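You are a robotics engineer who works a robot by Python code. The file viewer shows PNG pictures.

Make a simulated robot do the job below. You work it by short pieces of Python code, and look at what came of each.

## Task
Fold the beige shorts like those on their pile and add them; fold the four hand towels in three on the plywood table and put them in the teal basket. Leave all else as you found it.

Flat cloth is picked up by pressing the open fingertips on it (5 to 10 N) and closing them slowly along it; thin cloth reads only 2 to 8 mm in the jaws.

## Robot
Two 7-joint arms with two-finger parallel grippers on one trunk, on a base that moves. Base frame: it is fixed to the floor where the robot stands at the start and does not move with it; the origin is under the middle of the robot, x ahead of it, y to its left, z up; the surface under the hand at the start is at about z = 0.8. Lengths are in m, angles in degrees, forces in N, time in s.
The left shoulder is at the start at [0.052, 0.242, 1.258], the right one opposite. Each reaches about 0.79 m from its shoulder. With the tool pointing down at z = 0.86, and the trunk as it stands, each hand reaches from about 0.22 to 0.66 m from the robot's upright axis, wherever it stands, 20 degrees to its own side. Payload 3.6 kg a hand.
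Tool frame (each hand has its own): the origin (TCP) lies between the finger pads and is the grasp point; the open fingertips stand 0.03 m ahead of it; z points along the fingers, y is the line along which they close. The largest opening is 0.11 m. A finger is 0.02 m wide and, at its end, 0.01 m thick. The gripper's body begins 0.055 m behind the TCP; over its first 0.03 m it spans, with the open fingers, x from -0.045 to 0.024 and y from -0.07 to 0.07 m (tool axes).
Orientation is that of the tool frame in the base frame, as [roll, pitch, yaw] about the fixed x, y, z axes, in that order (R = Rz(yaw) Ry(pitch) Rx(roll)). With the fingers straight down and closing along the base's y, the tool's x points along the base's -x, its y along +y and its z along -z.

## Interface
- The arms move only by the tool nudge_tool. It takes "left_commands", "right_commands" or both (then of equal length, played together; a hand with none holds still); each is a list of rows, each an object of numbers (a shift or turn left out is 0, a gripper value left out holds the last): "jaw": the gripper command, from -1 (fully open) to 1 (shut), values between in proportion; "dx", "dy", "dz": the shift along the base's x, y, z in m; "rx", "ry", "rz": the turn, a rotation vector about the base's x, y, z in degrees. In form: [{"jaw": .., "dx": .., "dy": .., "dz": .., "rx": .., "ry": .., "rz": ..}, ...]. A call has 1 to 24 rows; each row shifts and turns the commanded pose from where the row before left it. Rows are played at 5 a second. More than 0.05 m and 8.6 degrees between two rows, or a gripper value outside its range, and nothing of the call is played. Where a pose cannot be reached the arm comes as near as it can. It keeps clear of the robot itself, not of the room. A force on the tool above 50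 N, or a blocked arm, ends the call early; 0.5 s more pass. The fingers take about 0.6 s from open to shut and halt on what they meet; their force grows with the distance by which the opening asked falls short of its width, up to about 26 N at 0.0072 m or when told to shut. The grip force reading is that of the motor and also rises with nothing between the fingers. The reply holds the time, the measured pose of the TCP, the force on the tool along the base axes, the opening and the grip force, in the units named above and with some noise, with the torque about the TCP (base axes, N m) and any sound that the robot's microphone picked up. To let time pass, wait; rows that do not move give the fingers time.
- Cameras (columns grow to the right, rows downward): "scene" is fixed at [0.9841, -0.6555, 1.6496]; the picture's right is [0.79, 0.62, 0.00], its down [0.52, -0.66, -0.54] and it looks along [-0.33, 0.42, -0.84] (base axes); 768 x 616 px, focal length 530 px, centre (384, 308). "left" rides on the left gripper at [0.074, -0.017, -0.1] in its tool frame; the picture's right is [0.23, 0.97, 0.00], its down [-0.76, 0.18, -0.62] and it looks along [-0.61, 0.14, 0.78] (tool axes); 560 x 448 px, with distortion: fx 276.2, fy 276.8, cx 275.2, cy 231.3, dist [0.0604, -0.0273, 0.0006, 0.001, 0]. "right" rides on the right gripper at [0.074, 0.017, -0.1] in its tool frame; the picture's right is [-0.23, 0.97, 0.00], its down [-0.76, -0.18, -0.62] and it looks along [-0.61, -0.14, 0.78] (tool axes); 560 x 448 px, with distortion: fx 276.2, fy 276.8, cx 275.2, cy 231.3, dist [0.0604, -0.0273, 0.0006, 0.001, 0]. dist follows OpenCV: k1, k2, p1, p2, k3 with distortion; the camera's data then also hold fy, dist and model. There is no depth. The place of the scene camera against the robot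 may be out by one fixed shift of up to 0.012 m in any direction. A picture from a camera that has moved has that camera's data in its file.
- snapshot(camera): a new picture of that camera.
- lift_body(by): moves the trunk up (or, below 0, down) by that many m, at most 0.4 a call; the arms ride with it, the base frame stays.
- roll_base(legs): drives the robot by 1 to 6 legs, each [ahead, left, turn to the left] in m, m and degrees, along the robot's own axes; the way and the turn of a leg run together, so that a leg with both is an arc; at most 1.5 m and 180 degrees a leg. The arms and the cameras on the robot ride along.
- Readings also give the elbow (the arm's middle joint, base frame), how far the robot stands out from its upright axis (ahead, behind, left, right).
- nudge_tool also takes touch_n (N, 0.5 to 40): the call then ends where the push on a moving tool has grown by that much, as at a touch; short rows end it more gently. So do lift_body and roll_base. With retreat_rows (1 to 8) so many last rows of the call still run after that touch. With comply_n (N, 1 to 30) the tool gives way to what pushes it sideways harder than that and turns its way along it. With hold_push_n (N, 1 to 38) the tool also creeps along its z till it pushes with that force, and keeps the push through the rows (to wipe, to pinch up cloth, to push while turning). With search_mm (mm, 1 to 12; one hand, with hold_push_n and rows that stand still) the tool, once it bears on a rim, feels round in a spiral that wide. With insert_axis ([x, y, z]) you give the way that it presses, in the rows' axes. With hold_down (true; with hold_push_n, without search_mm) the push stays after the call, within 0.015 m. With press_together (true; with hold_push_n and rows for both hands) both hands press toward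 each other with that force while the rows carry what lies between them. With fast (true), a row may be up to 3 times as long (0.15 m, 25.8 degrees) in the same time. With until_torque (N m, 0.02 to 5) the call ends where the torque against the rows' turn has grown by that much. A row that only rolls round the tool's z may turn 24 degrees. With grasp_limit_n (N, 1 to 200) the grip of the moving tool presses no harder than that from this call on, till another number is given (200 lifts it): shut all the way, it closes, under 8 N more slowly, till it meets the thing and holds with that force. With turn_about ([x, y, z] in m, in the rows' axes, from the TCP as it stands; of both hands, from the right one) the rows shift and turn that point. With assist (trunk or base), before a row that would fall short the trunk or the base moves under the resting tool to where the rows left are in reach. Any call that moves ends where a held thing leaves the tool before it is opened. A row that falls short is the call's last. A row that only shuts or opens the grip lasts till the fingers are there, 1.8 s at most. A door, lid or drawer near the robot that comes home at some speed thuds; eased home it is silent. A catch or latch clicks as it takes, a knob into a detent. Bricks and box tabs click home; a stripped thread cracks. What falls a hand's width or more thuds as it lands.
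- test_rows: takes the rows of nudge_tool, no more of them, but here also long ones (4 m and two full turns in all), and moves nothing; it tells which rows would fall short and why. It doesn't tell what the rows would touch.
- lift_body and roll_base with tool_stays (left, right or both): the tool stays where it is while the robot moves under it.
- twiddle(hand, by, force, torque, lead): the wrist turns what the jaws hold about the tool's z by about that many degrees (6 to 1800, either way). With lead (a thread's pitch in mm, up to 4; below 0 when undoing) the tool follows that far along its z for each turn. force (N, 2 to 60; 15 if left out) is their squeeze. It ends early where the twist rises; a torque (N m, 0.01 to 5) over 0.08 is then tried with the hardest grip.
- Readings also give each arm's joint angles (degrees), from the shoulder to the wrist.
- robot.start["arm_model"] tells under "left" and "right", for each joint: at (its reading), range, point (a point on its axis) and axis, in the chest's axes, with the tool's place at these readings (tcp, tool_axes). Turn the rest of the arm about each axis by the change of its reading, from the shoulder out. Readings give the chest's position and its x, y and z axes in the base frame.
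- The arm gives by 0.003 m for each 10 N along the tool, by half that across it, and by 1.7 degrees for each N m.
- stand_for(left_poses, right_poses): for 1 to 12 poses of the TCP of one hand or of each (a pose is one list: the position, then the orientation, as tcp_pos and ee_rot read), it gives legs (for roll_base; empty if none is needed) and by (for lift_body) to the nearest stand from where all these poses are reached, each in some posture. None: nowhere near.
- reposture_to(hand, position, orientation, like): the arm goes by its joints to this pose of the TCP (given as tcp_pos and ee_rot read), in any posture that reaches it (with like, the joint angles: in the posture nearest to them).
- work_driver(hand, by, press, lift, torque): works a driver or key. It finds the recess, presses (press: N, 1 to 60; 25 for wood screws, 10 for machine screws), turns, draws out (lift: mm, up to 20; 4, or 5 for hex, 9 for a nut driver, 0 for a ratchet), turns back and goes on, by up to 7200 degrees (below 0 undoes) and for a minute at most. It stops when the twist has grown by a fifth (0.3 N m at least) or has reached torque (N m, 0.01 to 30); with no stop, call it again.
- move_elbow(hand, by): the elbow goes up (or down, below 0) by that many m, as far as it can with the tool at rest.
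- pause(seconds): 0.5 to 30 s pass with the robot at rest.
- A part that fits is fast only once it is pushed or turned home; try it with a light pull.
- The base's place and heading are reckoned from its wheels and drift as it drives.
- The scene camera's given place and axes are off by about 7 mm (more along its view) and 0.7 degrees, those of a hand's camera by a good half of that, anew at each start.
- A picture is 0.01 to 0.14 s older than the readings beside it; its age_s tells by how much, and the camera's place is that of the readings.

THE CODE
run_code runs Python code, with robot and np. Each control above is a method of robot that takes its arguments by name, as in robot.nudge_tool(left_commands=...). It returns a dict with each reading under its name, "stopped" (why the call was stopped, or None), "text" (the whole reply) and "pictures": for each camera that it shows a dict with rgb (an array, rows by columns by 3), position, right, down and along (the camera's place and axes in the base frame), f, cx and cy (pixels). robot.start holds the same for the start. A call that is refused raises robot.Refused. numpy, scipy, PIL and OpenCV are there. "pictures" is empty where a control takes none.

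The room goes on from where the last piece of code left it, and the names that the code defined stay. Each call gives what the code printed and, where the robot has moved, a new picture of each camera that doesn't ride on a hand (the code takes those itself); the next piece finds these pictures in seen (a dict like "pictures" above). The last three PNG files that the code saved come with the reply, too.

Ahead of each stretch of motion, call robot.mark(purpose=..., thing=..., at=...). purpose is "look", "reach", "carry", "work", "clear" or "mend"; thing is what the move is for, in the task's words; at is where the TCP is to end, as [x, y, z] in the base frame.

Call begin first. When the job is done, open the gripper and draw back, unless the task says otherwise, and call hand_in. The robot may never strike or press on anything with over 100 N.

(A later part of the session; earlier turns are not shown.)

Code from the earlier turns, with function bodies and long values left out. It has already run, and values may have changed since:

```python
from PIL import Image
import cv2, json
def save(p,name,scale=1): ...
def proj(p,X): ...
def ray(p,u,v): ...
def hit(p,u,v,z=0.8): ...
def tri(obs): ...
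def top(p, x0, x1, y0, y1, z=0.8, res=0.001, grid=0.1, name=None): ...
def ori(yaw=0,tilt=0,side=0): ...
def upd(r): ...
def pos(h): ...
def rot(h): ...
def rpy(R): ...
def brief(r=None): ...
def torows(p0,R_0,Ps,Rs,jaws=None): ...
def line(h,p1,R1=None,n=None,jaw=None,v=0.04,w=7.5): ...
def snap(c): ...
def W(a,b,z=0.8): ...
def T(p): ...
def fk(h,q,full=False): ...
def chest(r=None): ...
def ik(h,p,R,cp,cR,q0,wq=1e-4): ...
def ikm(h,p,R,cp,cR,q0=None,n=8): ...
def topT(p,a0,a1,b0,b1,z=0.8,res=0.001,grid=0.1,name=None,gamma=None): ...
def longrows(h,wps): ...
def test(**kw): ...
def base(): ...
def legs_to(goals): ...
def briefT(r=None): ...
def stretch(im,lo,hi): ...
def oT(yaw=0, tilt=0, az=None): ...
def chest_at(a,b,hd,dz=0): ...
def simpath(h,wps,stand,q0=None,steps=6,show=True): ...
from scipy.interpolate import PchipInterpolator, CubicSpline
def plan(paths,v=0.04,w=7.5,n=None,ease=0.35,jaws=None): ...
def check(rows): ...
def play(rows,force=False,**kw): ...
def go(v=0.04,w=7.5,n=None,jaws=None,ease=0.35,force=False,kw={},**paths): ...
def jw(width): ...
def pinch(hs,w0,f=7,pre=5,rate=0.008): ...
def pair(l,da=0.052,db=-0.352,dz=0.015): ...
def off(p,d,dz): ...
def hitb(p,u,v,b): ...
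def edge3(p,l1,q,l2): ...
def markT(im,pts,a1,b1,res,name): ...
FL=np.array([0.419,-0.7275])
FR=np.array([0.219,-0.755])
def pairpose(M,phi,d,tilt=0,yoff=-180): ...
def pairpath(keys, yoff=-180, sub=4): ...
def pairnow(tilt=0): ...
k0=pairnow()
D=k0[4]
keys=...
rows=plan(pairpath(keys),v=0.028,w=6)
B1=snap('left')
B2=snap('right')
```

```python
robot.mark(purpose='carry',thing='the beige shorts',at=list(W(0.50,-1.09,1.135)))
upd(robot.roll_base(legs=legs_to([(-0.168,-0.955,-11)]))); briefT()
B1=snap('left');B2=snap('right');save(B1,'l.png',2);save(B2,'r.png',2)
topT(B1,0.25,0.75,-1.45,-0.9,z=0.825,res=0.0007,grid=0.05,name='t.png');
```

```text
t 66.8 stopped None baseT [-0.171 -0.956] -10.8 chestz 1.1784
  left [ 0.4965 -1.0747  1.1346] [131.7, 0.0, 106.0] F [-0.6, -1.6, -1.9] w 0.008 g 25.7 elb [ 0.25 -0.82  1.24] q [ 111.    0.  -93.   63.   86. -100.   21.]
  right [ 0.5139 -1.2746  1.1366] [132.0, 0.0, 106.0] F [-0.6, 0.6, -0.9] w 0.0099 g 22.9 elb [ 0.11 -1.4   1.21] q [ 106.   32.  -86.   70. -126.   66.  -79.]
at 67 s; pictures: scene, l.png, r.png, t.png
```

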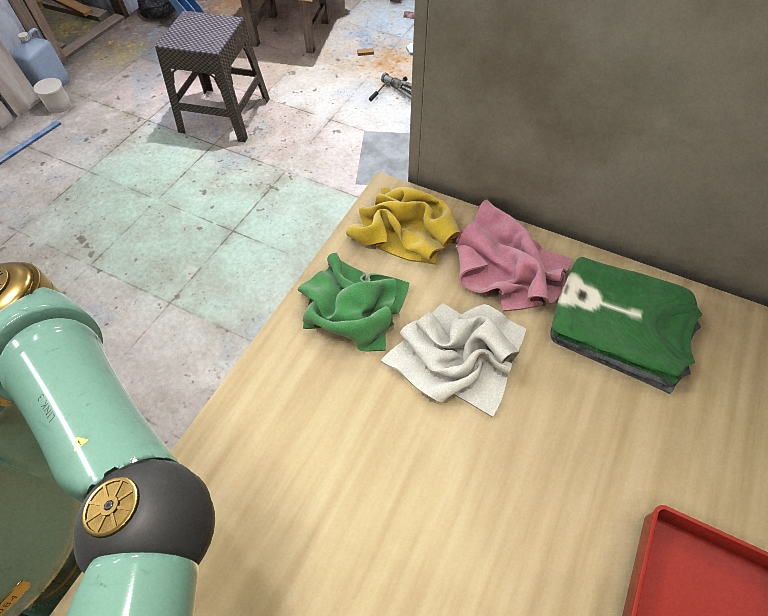

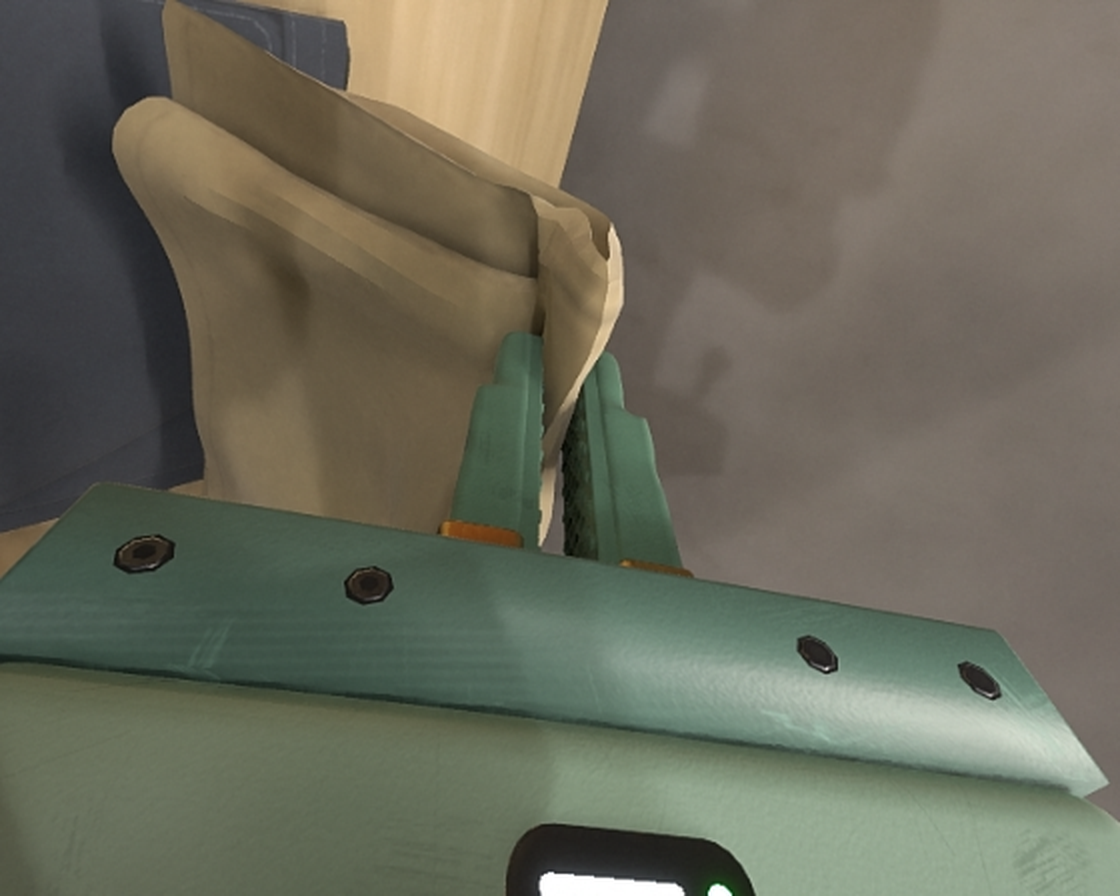

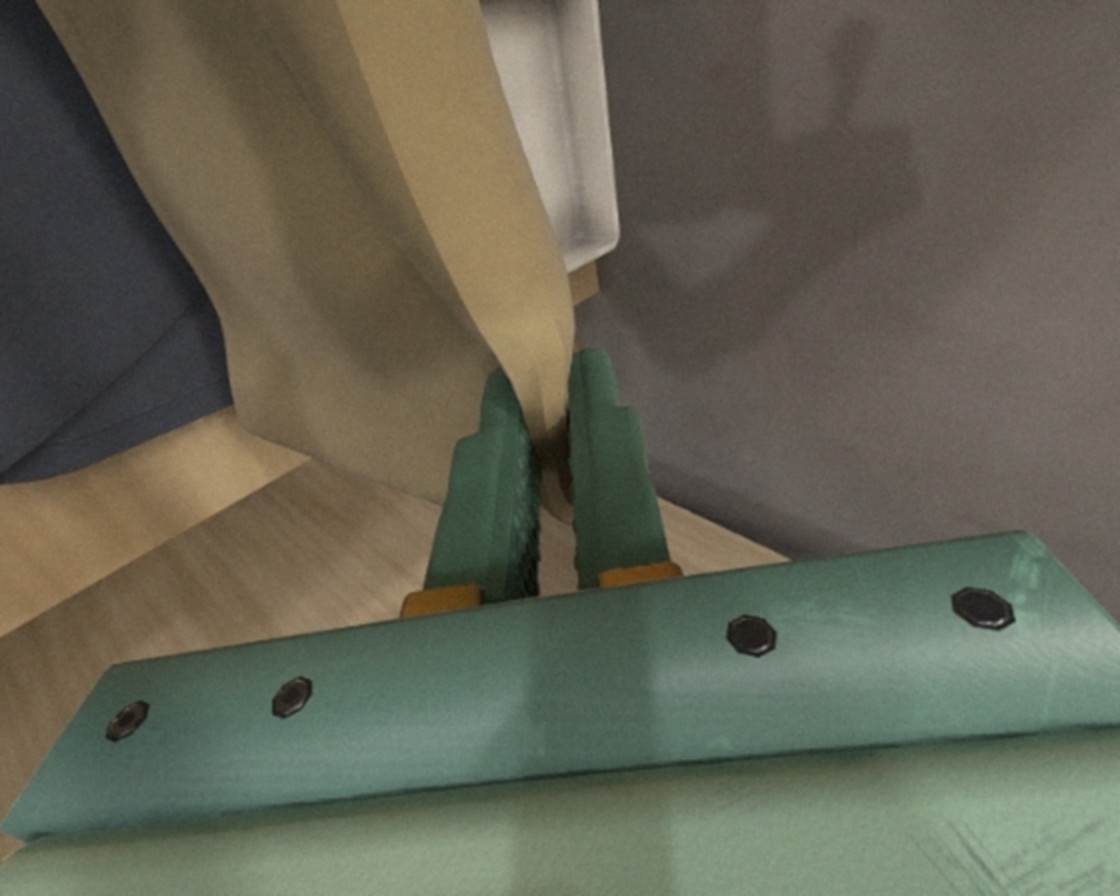

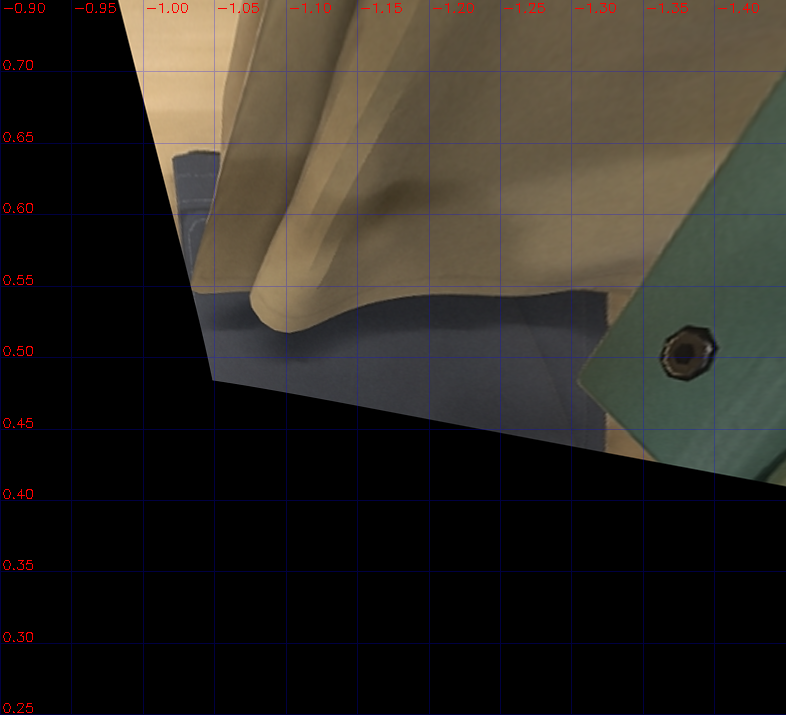

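```python
k0=pairnow(48); print(np.round(k0,3))
def laykeys(af):
    return [k0,[af,-1.183,1.105,94,D,66],[af,-1.183,1.066,94,D,64],[af-0.025,-1.185,1.02,94,D,60],[0.48,-1.188,0.945,94,D,47],[0.392,-1.19,0.873,94,D,35]]
for af in [0.585,0.595,0.605]:
    print(af,check(plan(pairpath(laykeys(af)),v=0.022,w=5)))
```

```text
[ 0.505 -1.175  1.136 94.977  0.201 48.   ]
0.585 every row is in reach
0.595 every row is in reach
0.605 every row is in reach
at 68 s; pictures: scene
```

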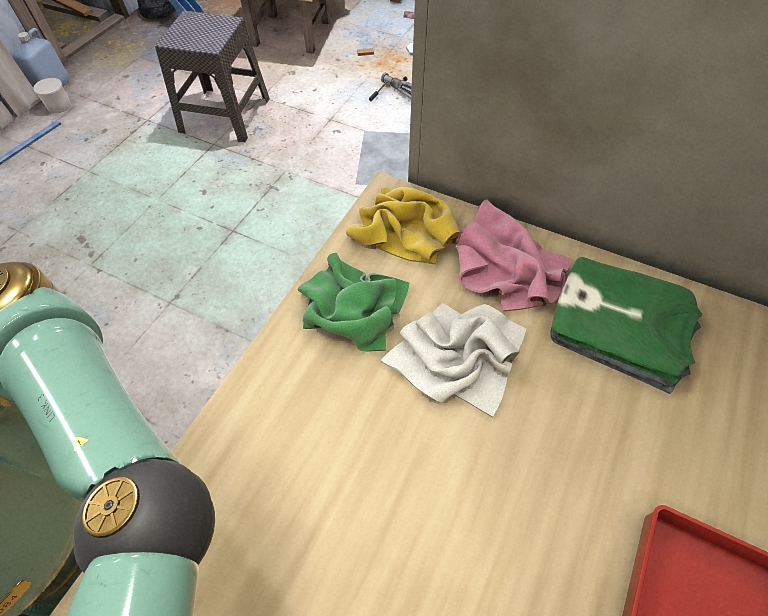

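```python
robot.mark(purpose='carry',thing='the beige shorts',at=list(W(0.385,-1.09,0.873)))
K=laykeys(0.60)
play(plan(pairpath(K[:3]),v=0.022,w=5)); briefT()
B1=snap('left');B2=snap('right');save(B1,'l.png',2);save(B2,'r.png',2)
```

```text
t 71.1 stopped None baseT [-0.171 -0.956] -10.8 chestz 1.1784
  left [ 0.5931 -1.0823  1.0658] [116.1, -0.1, 105.2] F [-1.1, -1.8, -2.3] w 0.008 g 25.3 elb [ 0.23 -0.88  1.17] q [ 100.  -12. -102.   32.   56.  -69.    9.]
  right [ 0.6071 -1.2847  1.0657] [115.9, 0.0, 105.2] F [-0.8, 0.6, -0.8] w 0.0099 g 22.5 elb [ 0.15 -1.33  1.15] q [  92.   17.  -79.   41. -125.   33.  -81.]
at 72 s; pictures: scene, l.png, r.png
```

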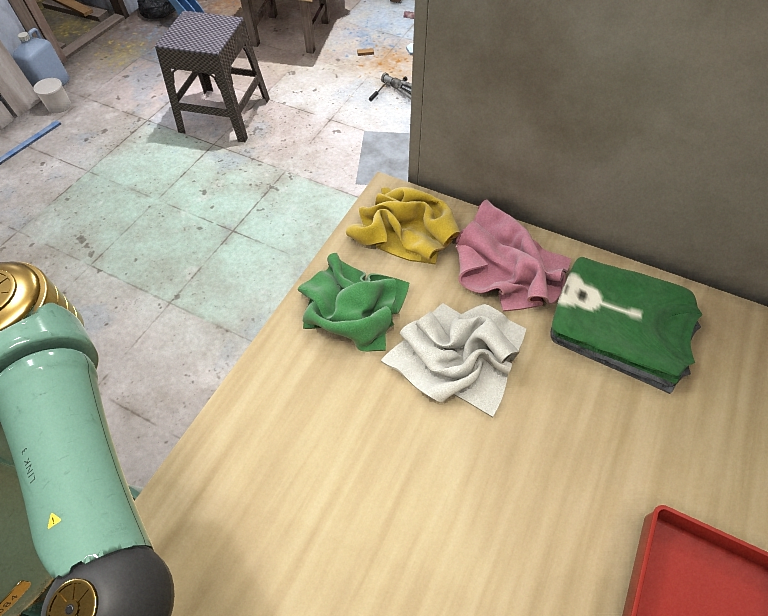

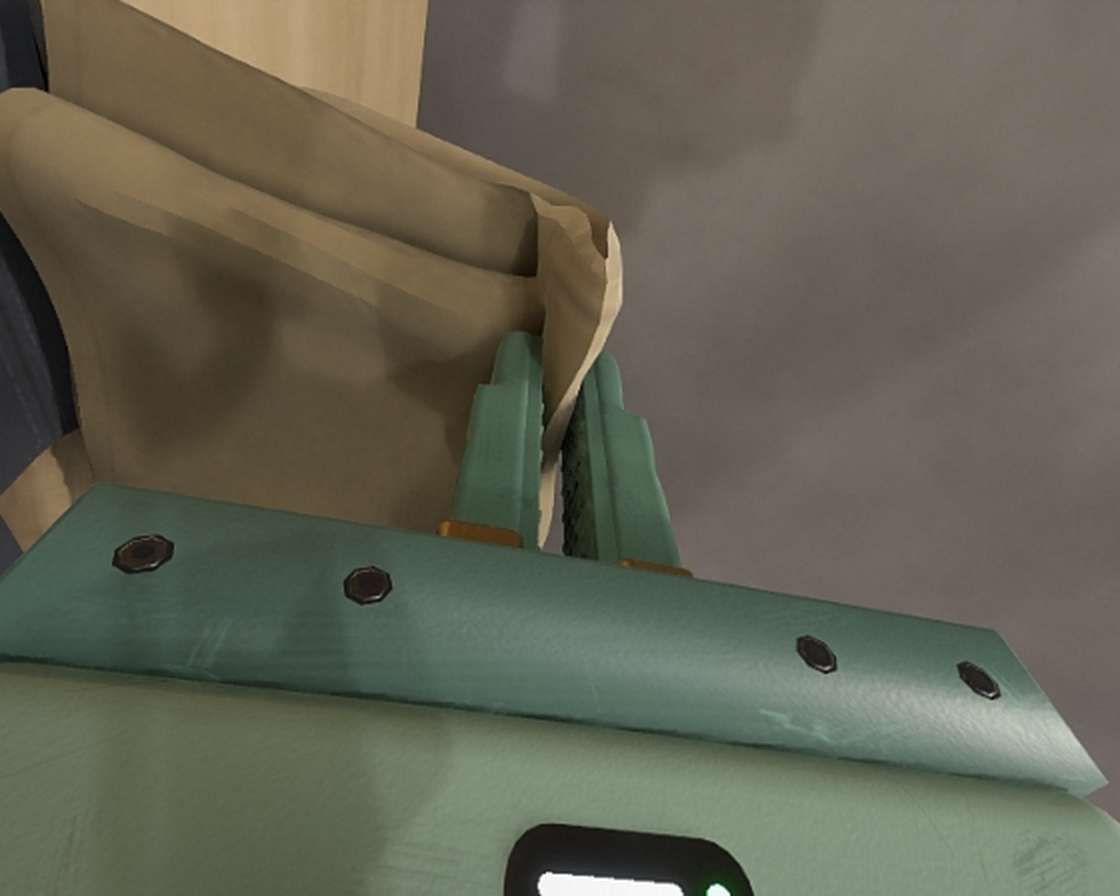

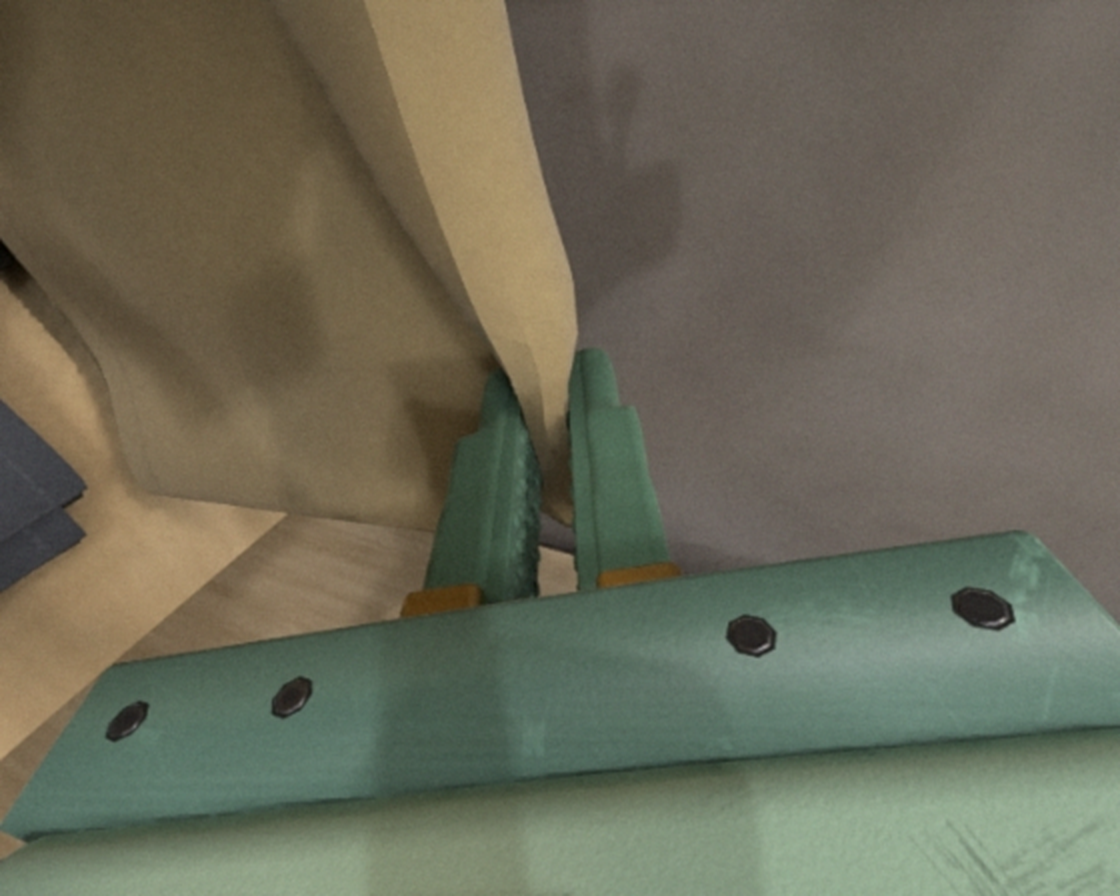

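```python
K2=[pairnow(64),[0.572,-1.185,1.025,94,D,60],[0.48,-1.188,0.948,94,D,47],[0.395,-1.19,0.876,94,D,35]]
play(plan(pairpath(K2),v=0.02,w=5)); briefT()
B1=snap('left');B2=snap('right');save(B1,'l.png',2);save(B2,'r.png',2)
topT(B1,0.25,0.75,-1.45,-0.95,z=0.83,res=0.0007,grid=0.05,name='t.png');
```

```text
t 76.1 stopped None baseT [-0.171 -0.956] -10.8 chestz 1.1784
  left [ 0.3877 -1.0898  0.8761] [144.7, 0.1, 105.3] F [0.2, -0.9, -0.3] w 0.0078 g 24.6 elb [ 0.25 -0.82  1.11] q [  88.   -0. -103.   76.   75.  -96.   40.]
  right [ 0.4015 -1.2894  0.8762] [145.0, 0.0, 105.1] F [0.4, 0.4, 0.3] w 0.0099 g 22.2 elb [ 0.05 -1.44  1.1 ] q [  82.   44.  -92.   91. -143.   58.  -60.]
at 76 s; pictures: scene, l.png, r.png, t.png
```

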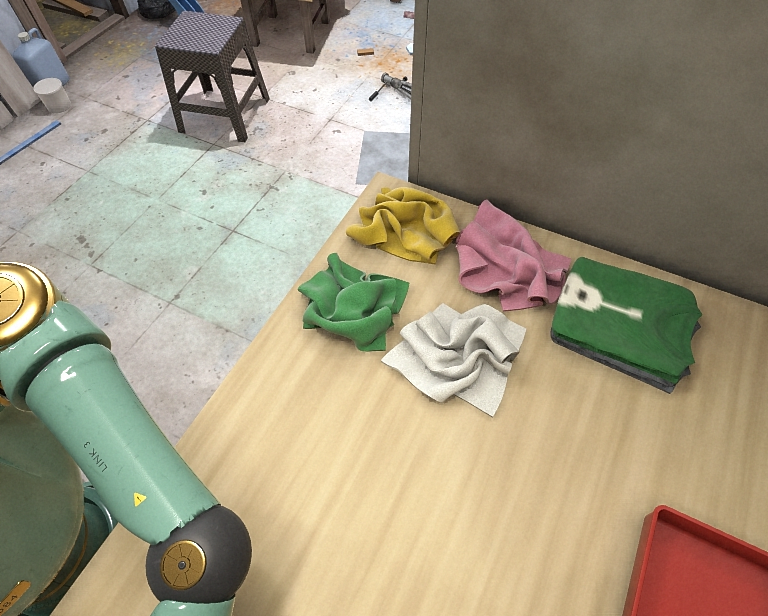

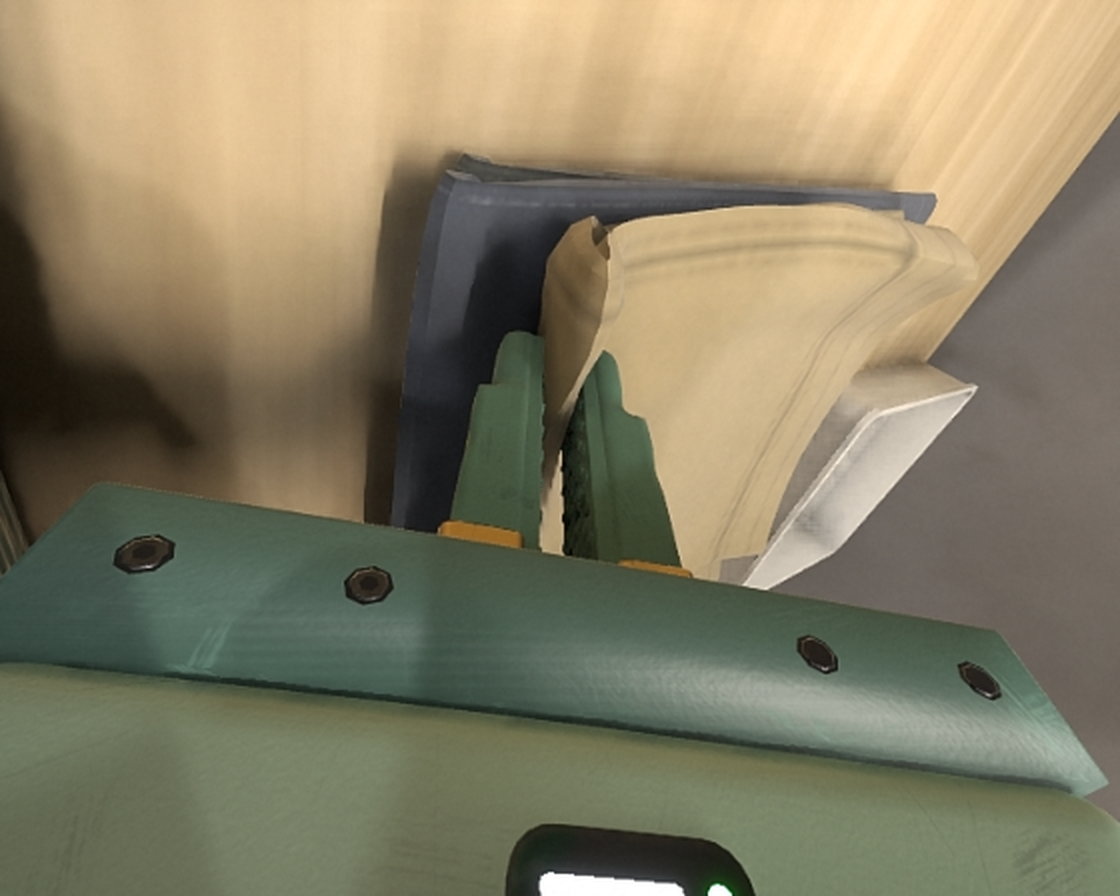

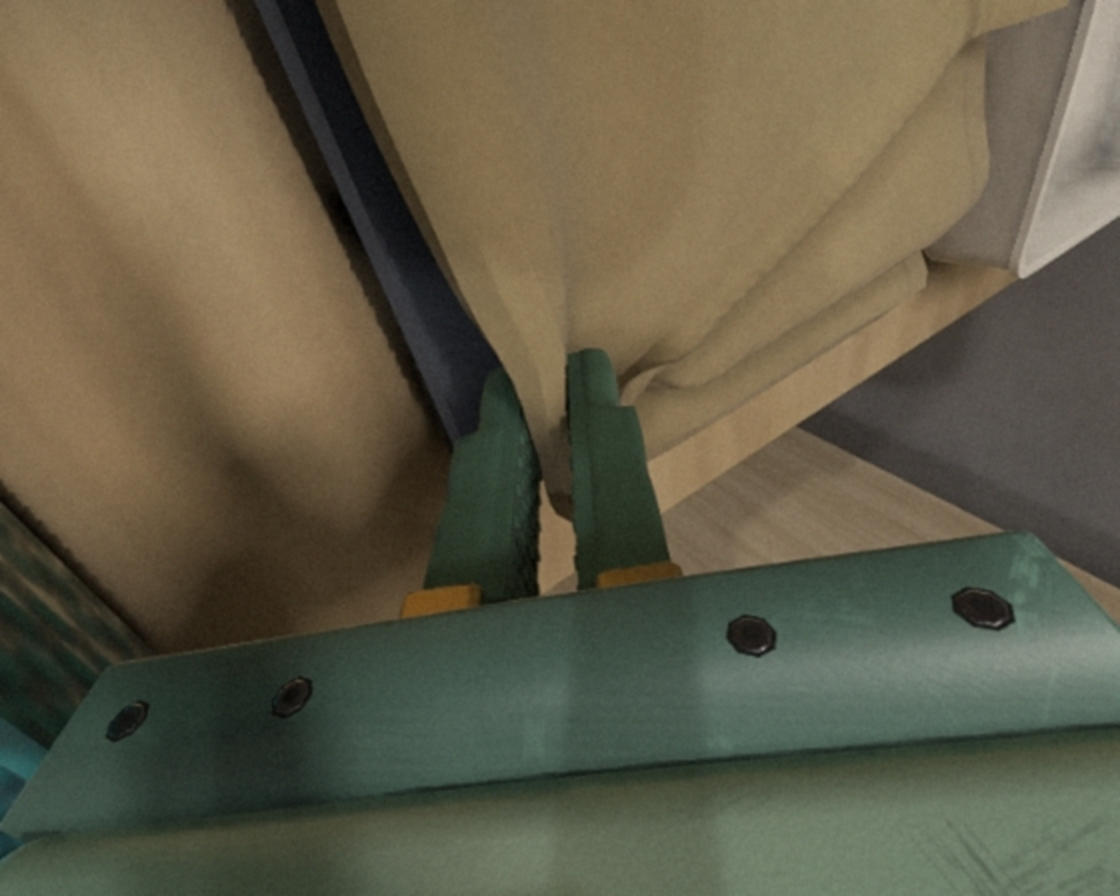

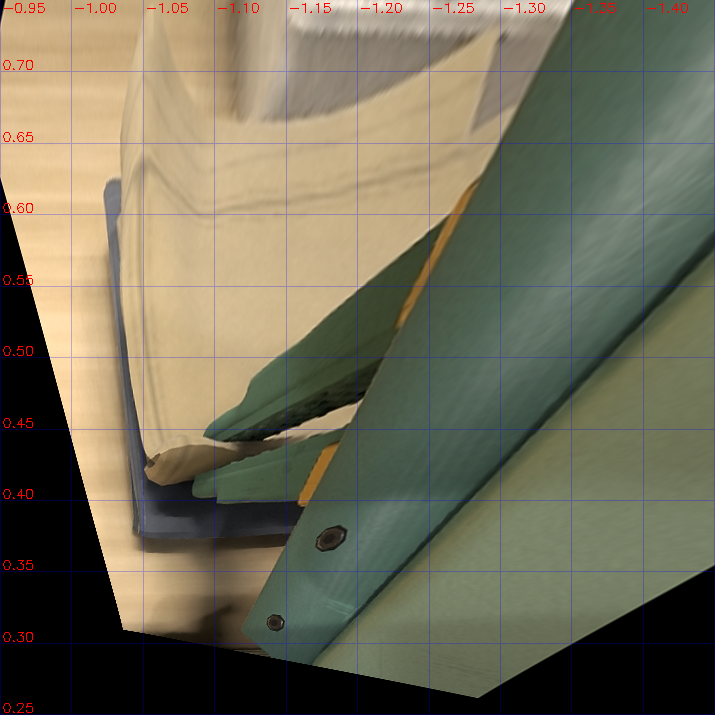

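```python
k=pairnow(35)
play(plan(pairpath([k,[0.383,-1.186,0.874,94,D+0.002,35]],sub=1),v=0.008))
robot.mark(purpose='clear',thing='the beige shorts',at=list(W(0.33,-1.08,1.0)))
upd(robot.nudge_tool(left_commands=[{'jaw':jw(0.022)},{'jaw':jw(0.035)}],right_commands=[{'jaw':jw(0.022)},{'jaw':jw(0.035)}]))
k=pairnow(35)
play(plan(pairpath([k,[0.35,-1.186,0.915,94,D,35],[0.335,-1.18,1.0,94,D,25]],sub=1),v=0.02)); briefT()
B1=snap('left');B2=snap('right');save(B1,'l.png',2);save(B2,'r.png',2)
topT(B1,0.25,0.75,-1.45,-0.95,z=0.835,res=0.0007,grid=0.05,name='t.png');
```

```text
t 81.2 stopped None baseT [-0.171 -0.956] -10.8 chestz 1.1784
  left [ 0.328  -1.0793  0.9998] [154.6, 0.3, 105.3] F [-0.1, -0.6, -0.1] w 0.0348 g 0.0 elb [ 0.26 -0.8   1.19] q [ 102.    5.  -94.   92.  104. -111.   49.]
  right [ 0.3427 -1.2806  0.9988] [154.8, 0.0, 105.3] F [-0.4, 0.3, 0.2] w 0.0348 g 0.1 elb [ 0.04 -1.47  1.18] q [  99.   51.  -91.  106. -131.   83.  -70.]
at 81 s; pictures: scene, l.png, r.png, t.png
```

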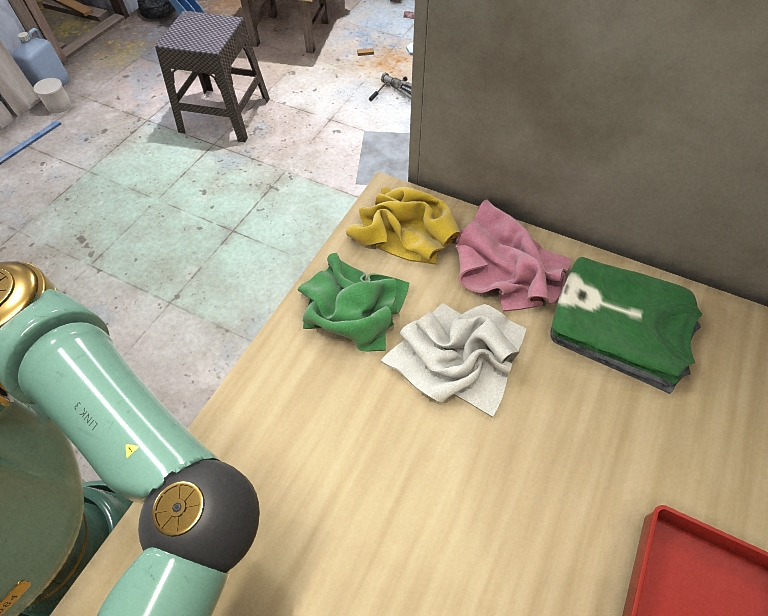

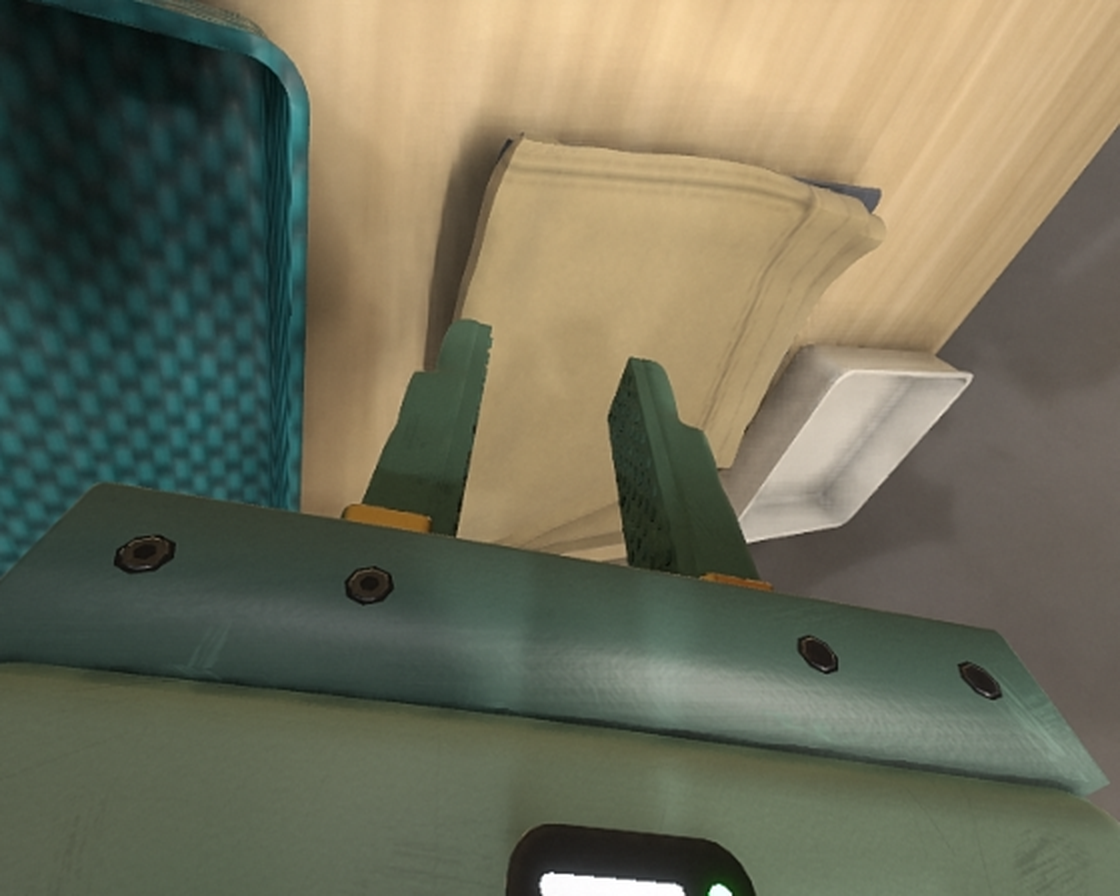

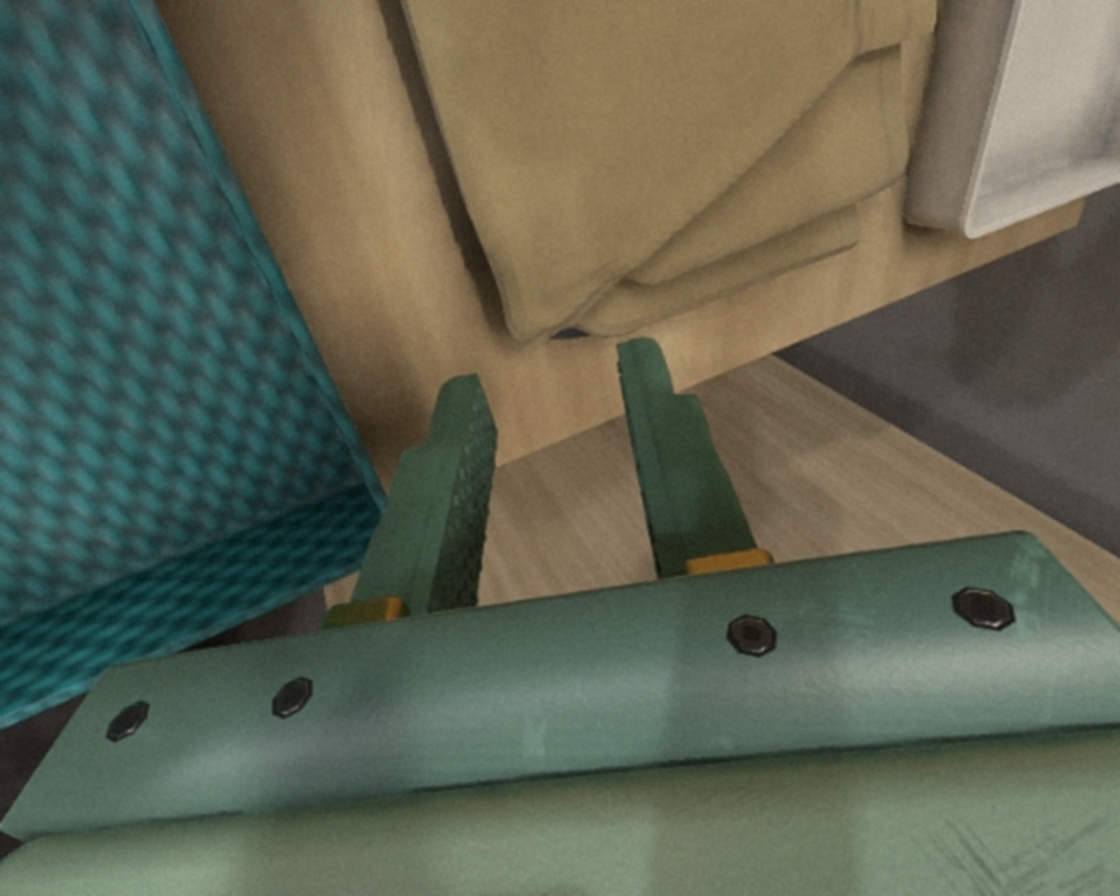

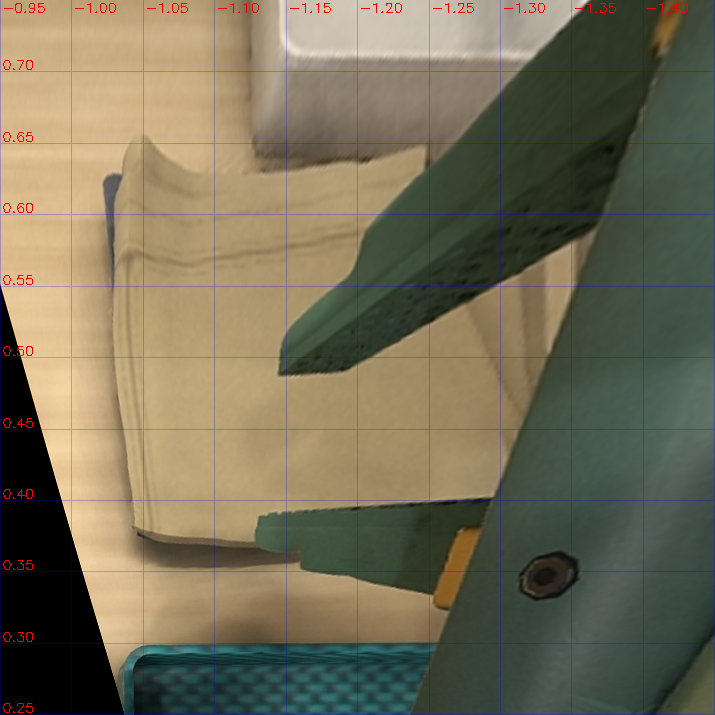

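```python
topT(B2,0.2,0.75,-1.48,-1.1,z=0.83,res=0.0006,grid=0.05,name='t.png');
topT(B1,-0.05,0.4,-1.45,-0.95,z=0.872,res=0.0007,grid=0.05,name='t2.png');
im=cv2.resize(B1['rgb'][50:300,210:500],None,fx=4,fy=4,interpolation=cv2.INTER_CUBIC); Image.fromarray(im).save('c.png')
SH1,SH2=B1,B2
```

```text
at 81 s; pictures: t.png, t2.png, c.png
```

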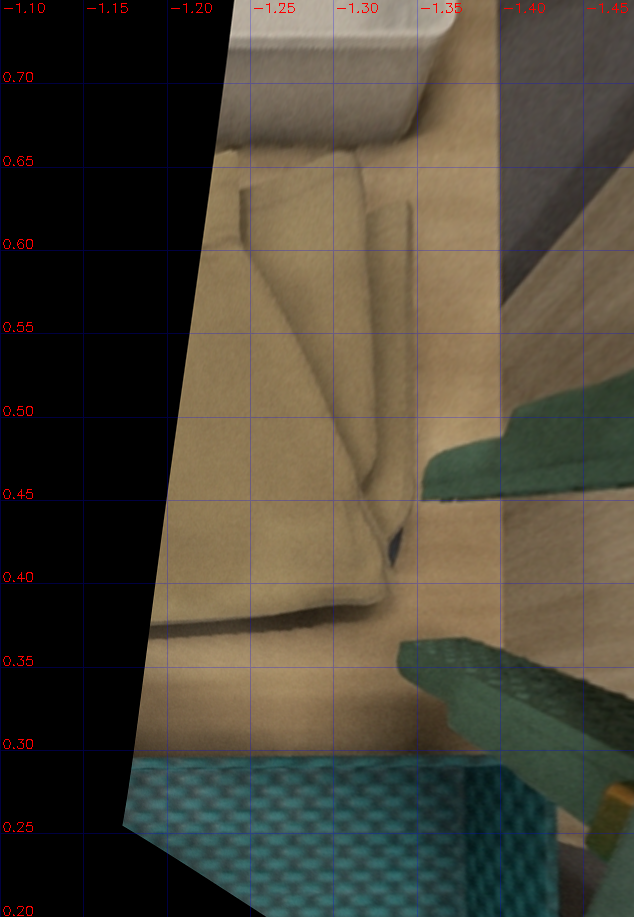

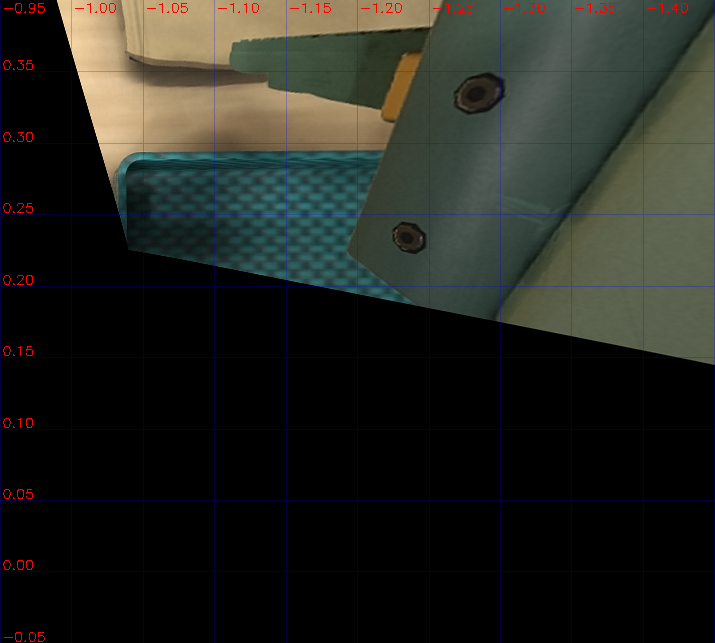

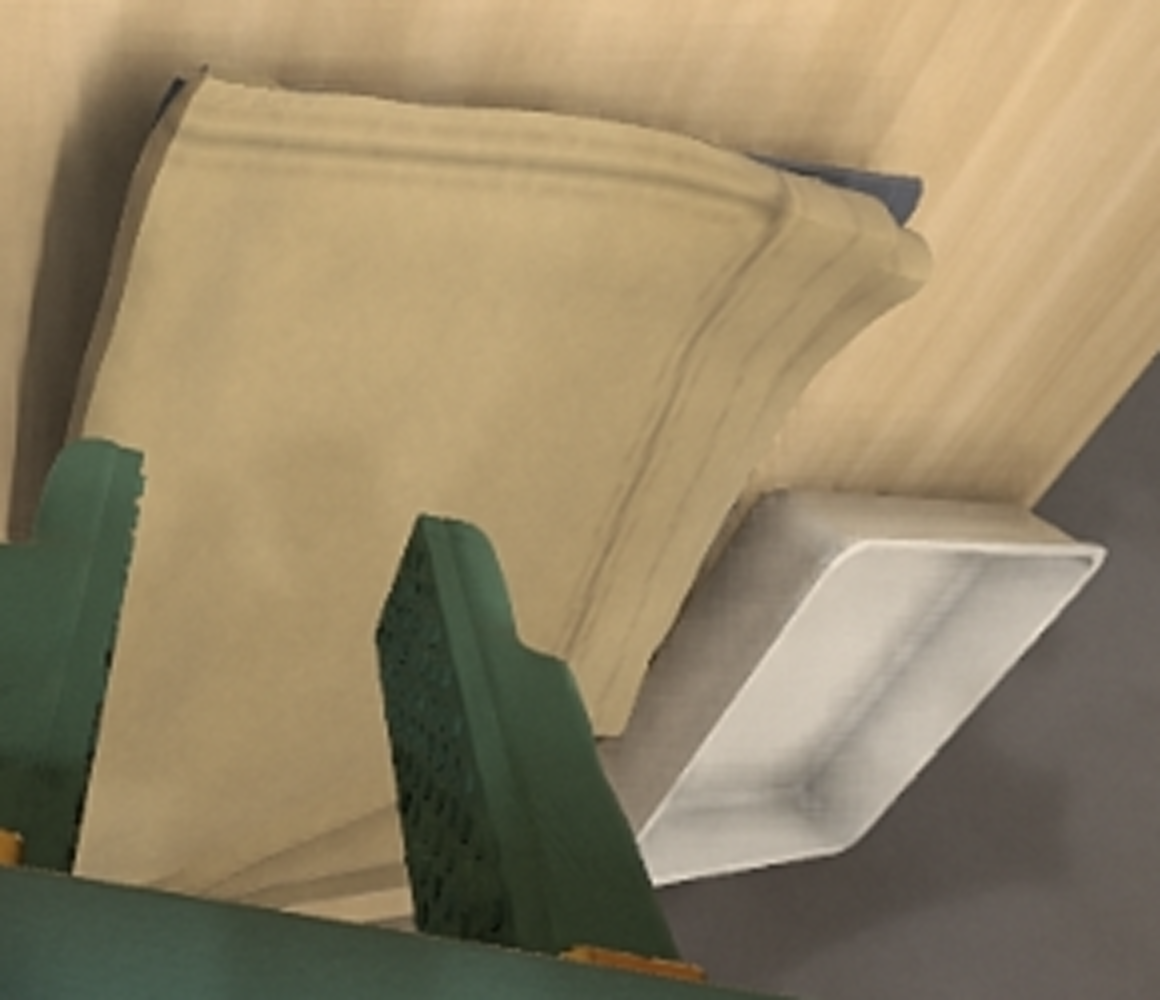

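```python
def avg(c,n=6):
    ps=[snap(c) for i in range(n)]; p=dict(ps[-1]); p['rgb']=np.mean([q['rgb'].astype(float) for q in ps],0).astype(np.uint8); return p
s5=avg('scene')
def zoom(p,u0,u1,v0,v1,k,name,tick=20):
    im=np.ascontiguousarray(cv2.resize(p['rgb'][v0:v1,u0:u1],None,fx=k,fy=k,interpolation=cv2.INTER_CUBIC))
    for u in range((u0//tick+1)*tick,u1,tick): x=int((u-u0+0.5)*k); cv2.line(im,(x,0),(x,8),(255,0,0),1); cv2.putText(im,str(u),(x-12,20),0,0.4,(255,0,0),1)
    for v in range((v0//tick+1)*tick,v1,tick): y=int((v-v0+0.5)*k); cv2.line(im,(0,y),(8,y),(255,0,0),1); cv2.putText(im,str(v),(10,y+4),0,0.4,(255,0,0),1)
    Image.fromarray(im).save(name)
zoom(s5,285,545,240,430,5,'c.png'); zoom(s5,330,590,170,330,5,'c2.png')
topT(s5,-0.02,0.52,-0.5,0.05,z=0.81,res=0.0005,grid=0.05,name='t.png');
```

```text
at 81 s; pictures: c.png, c2.png, t.png
```

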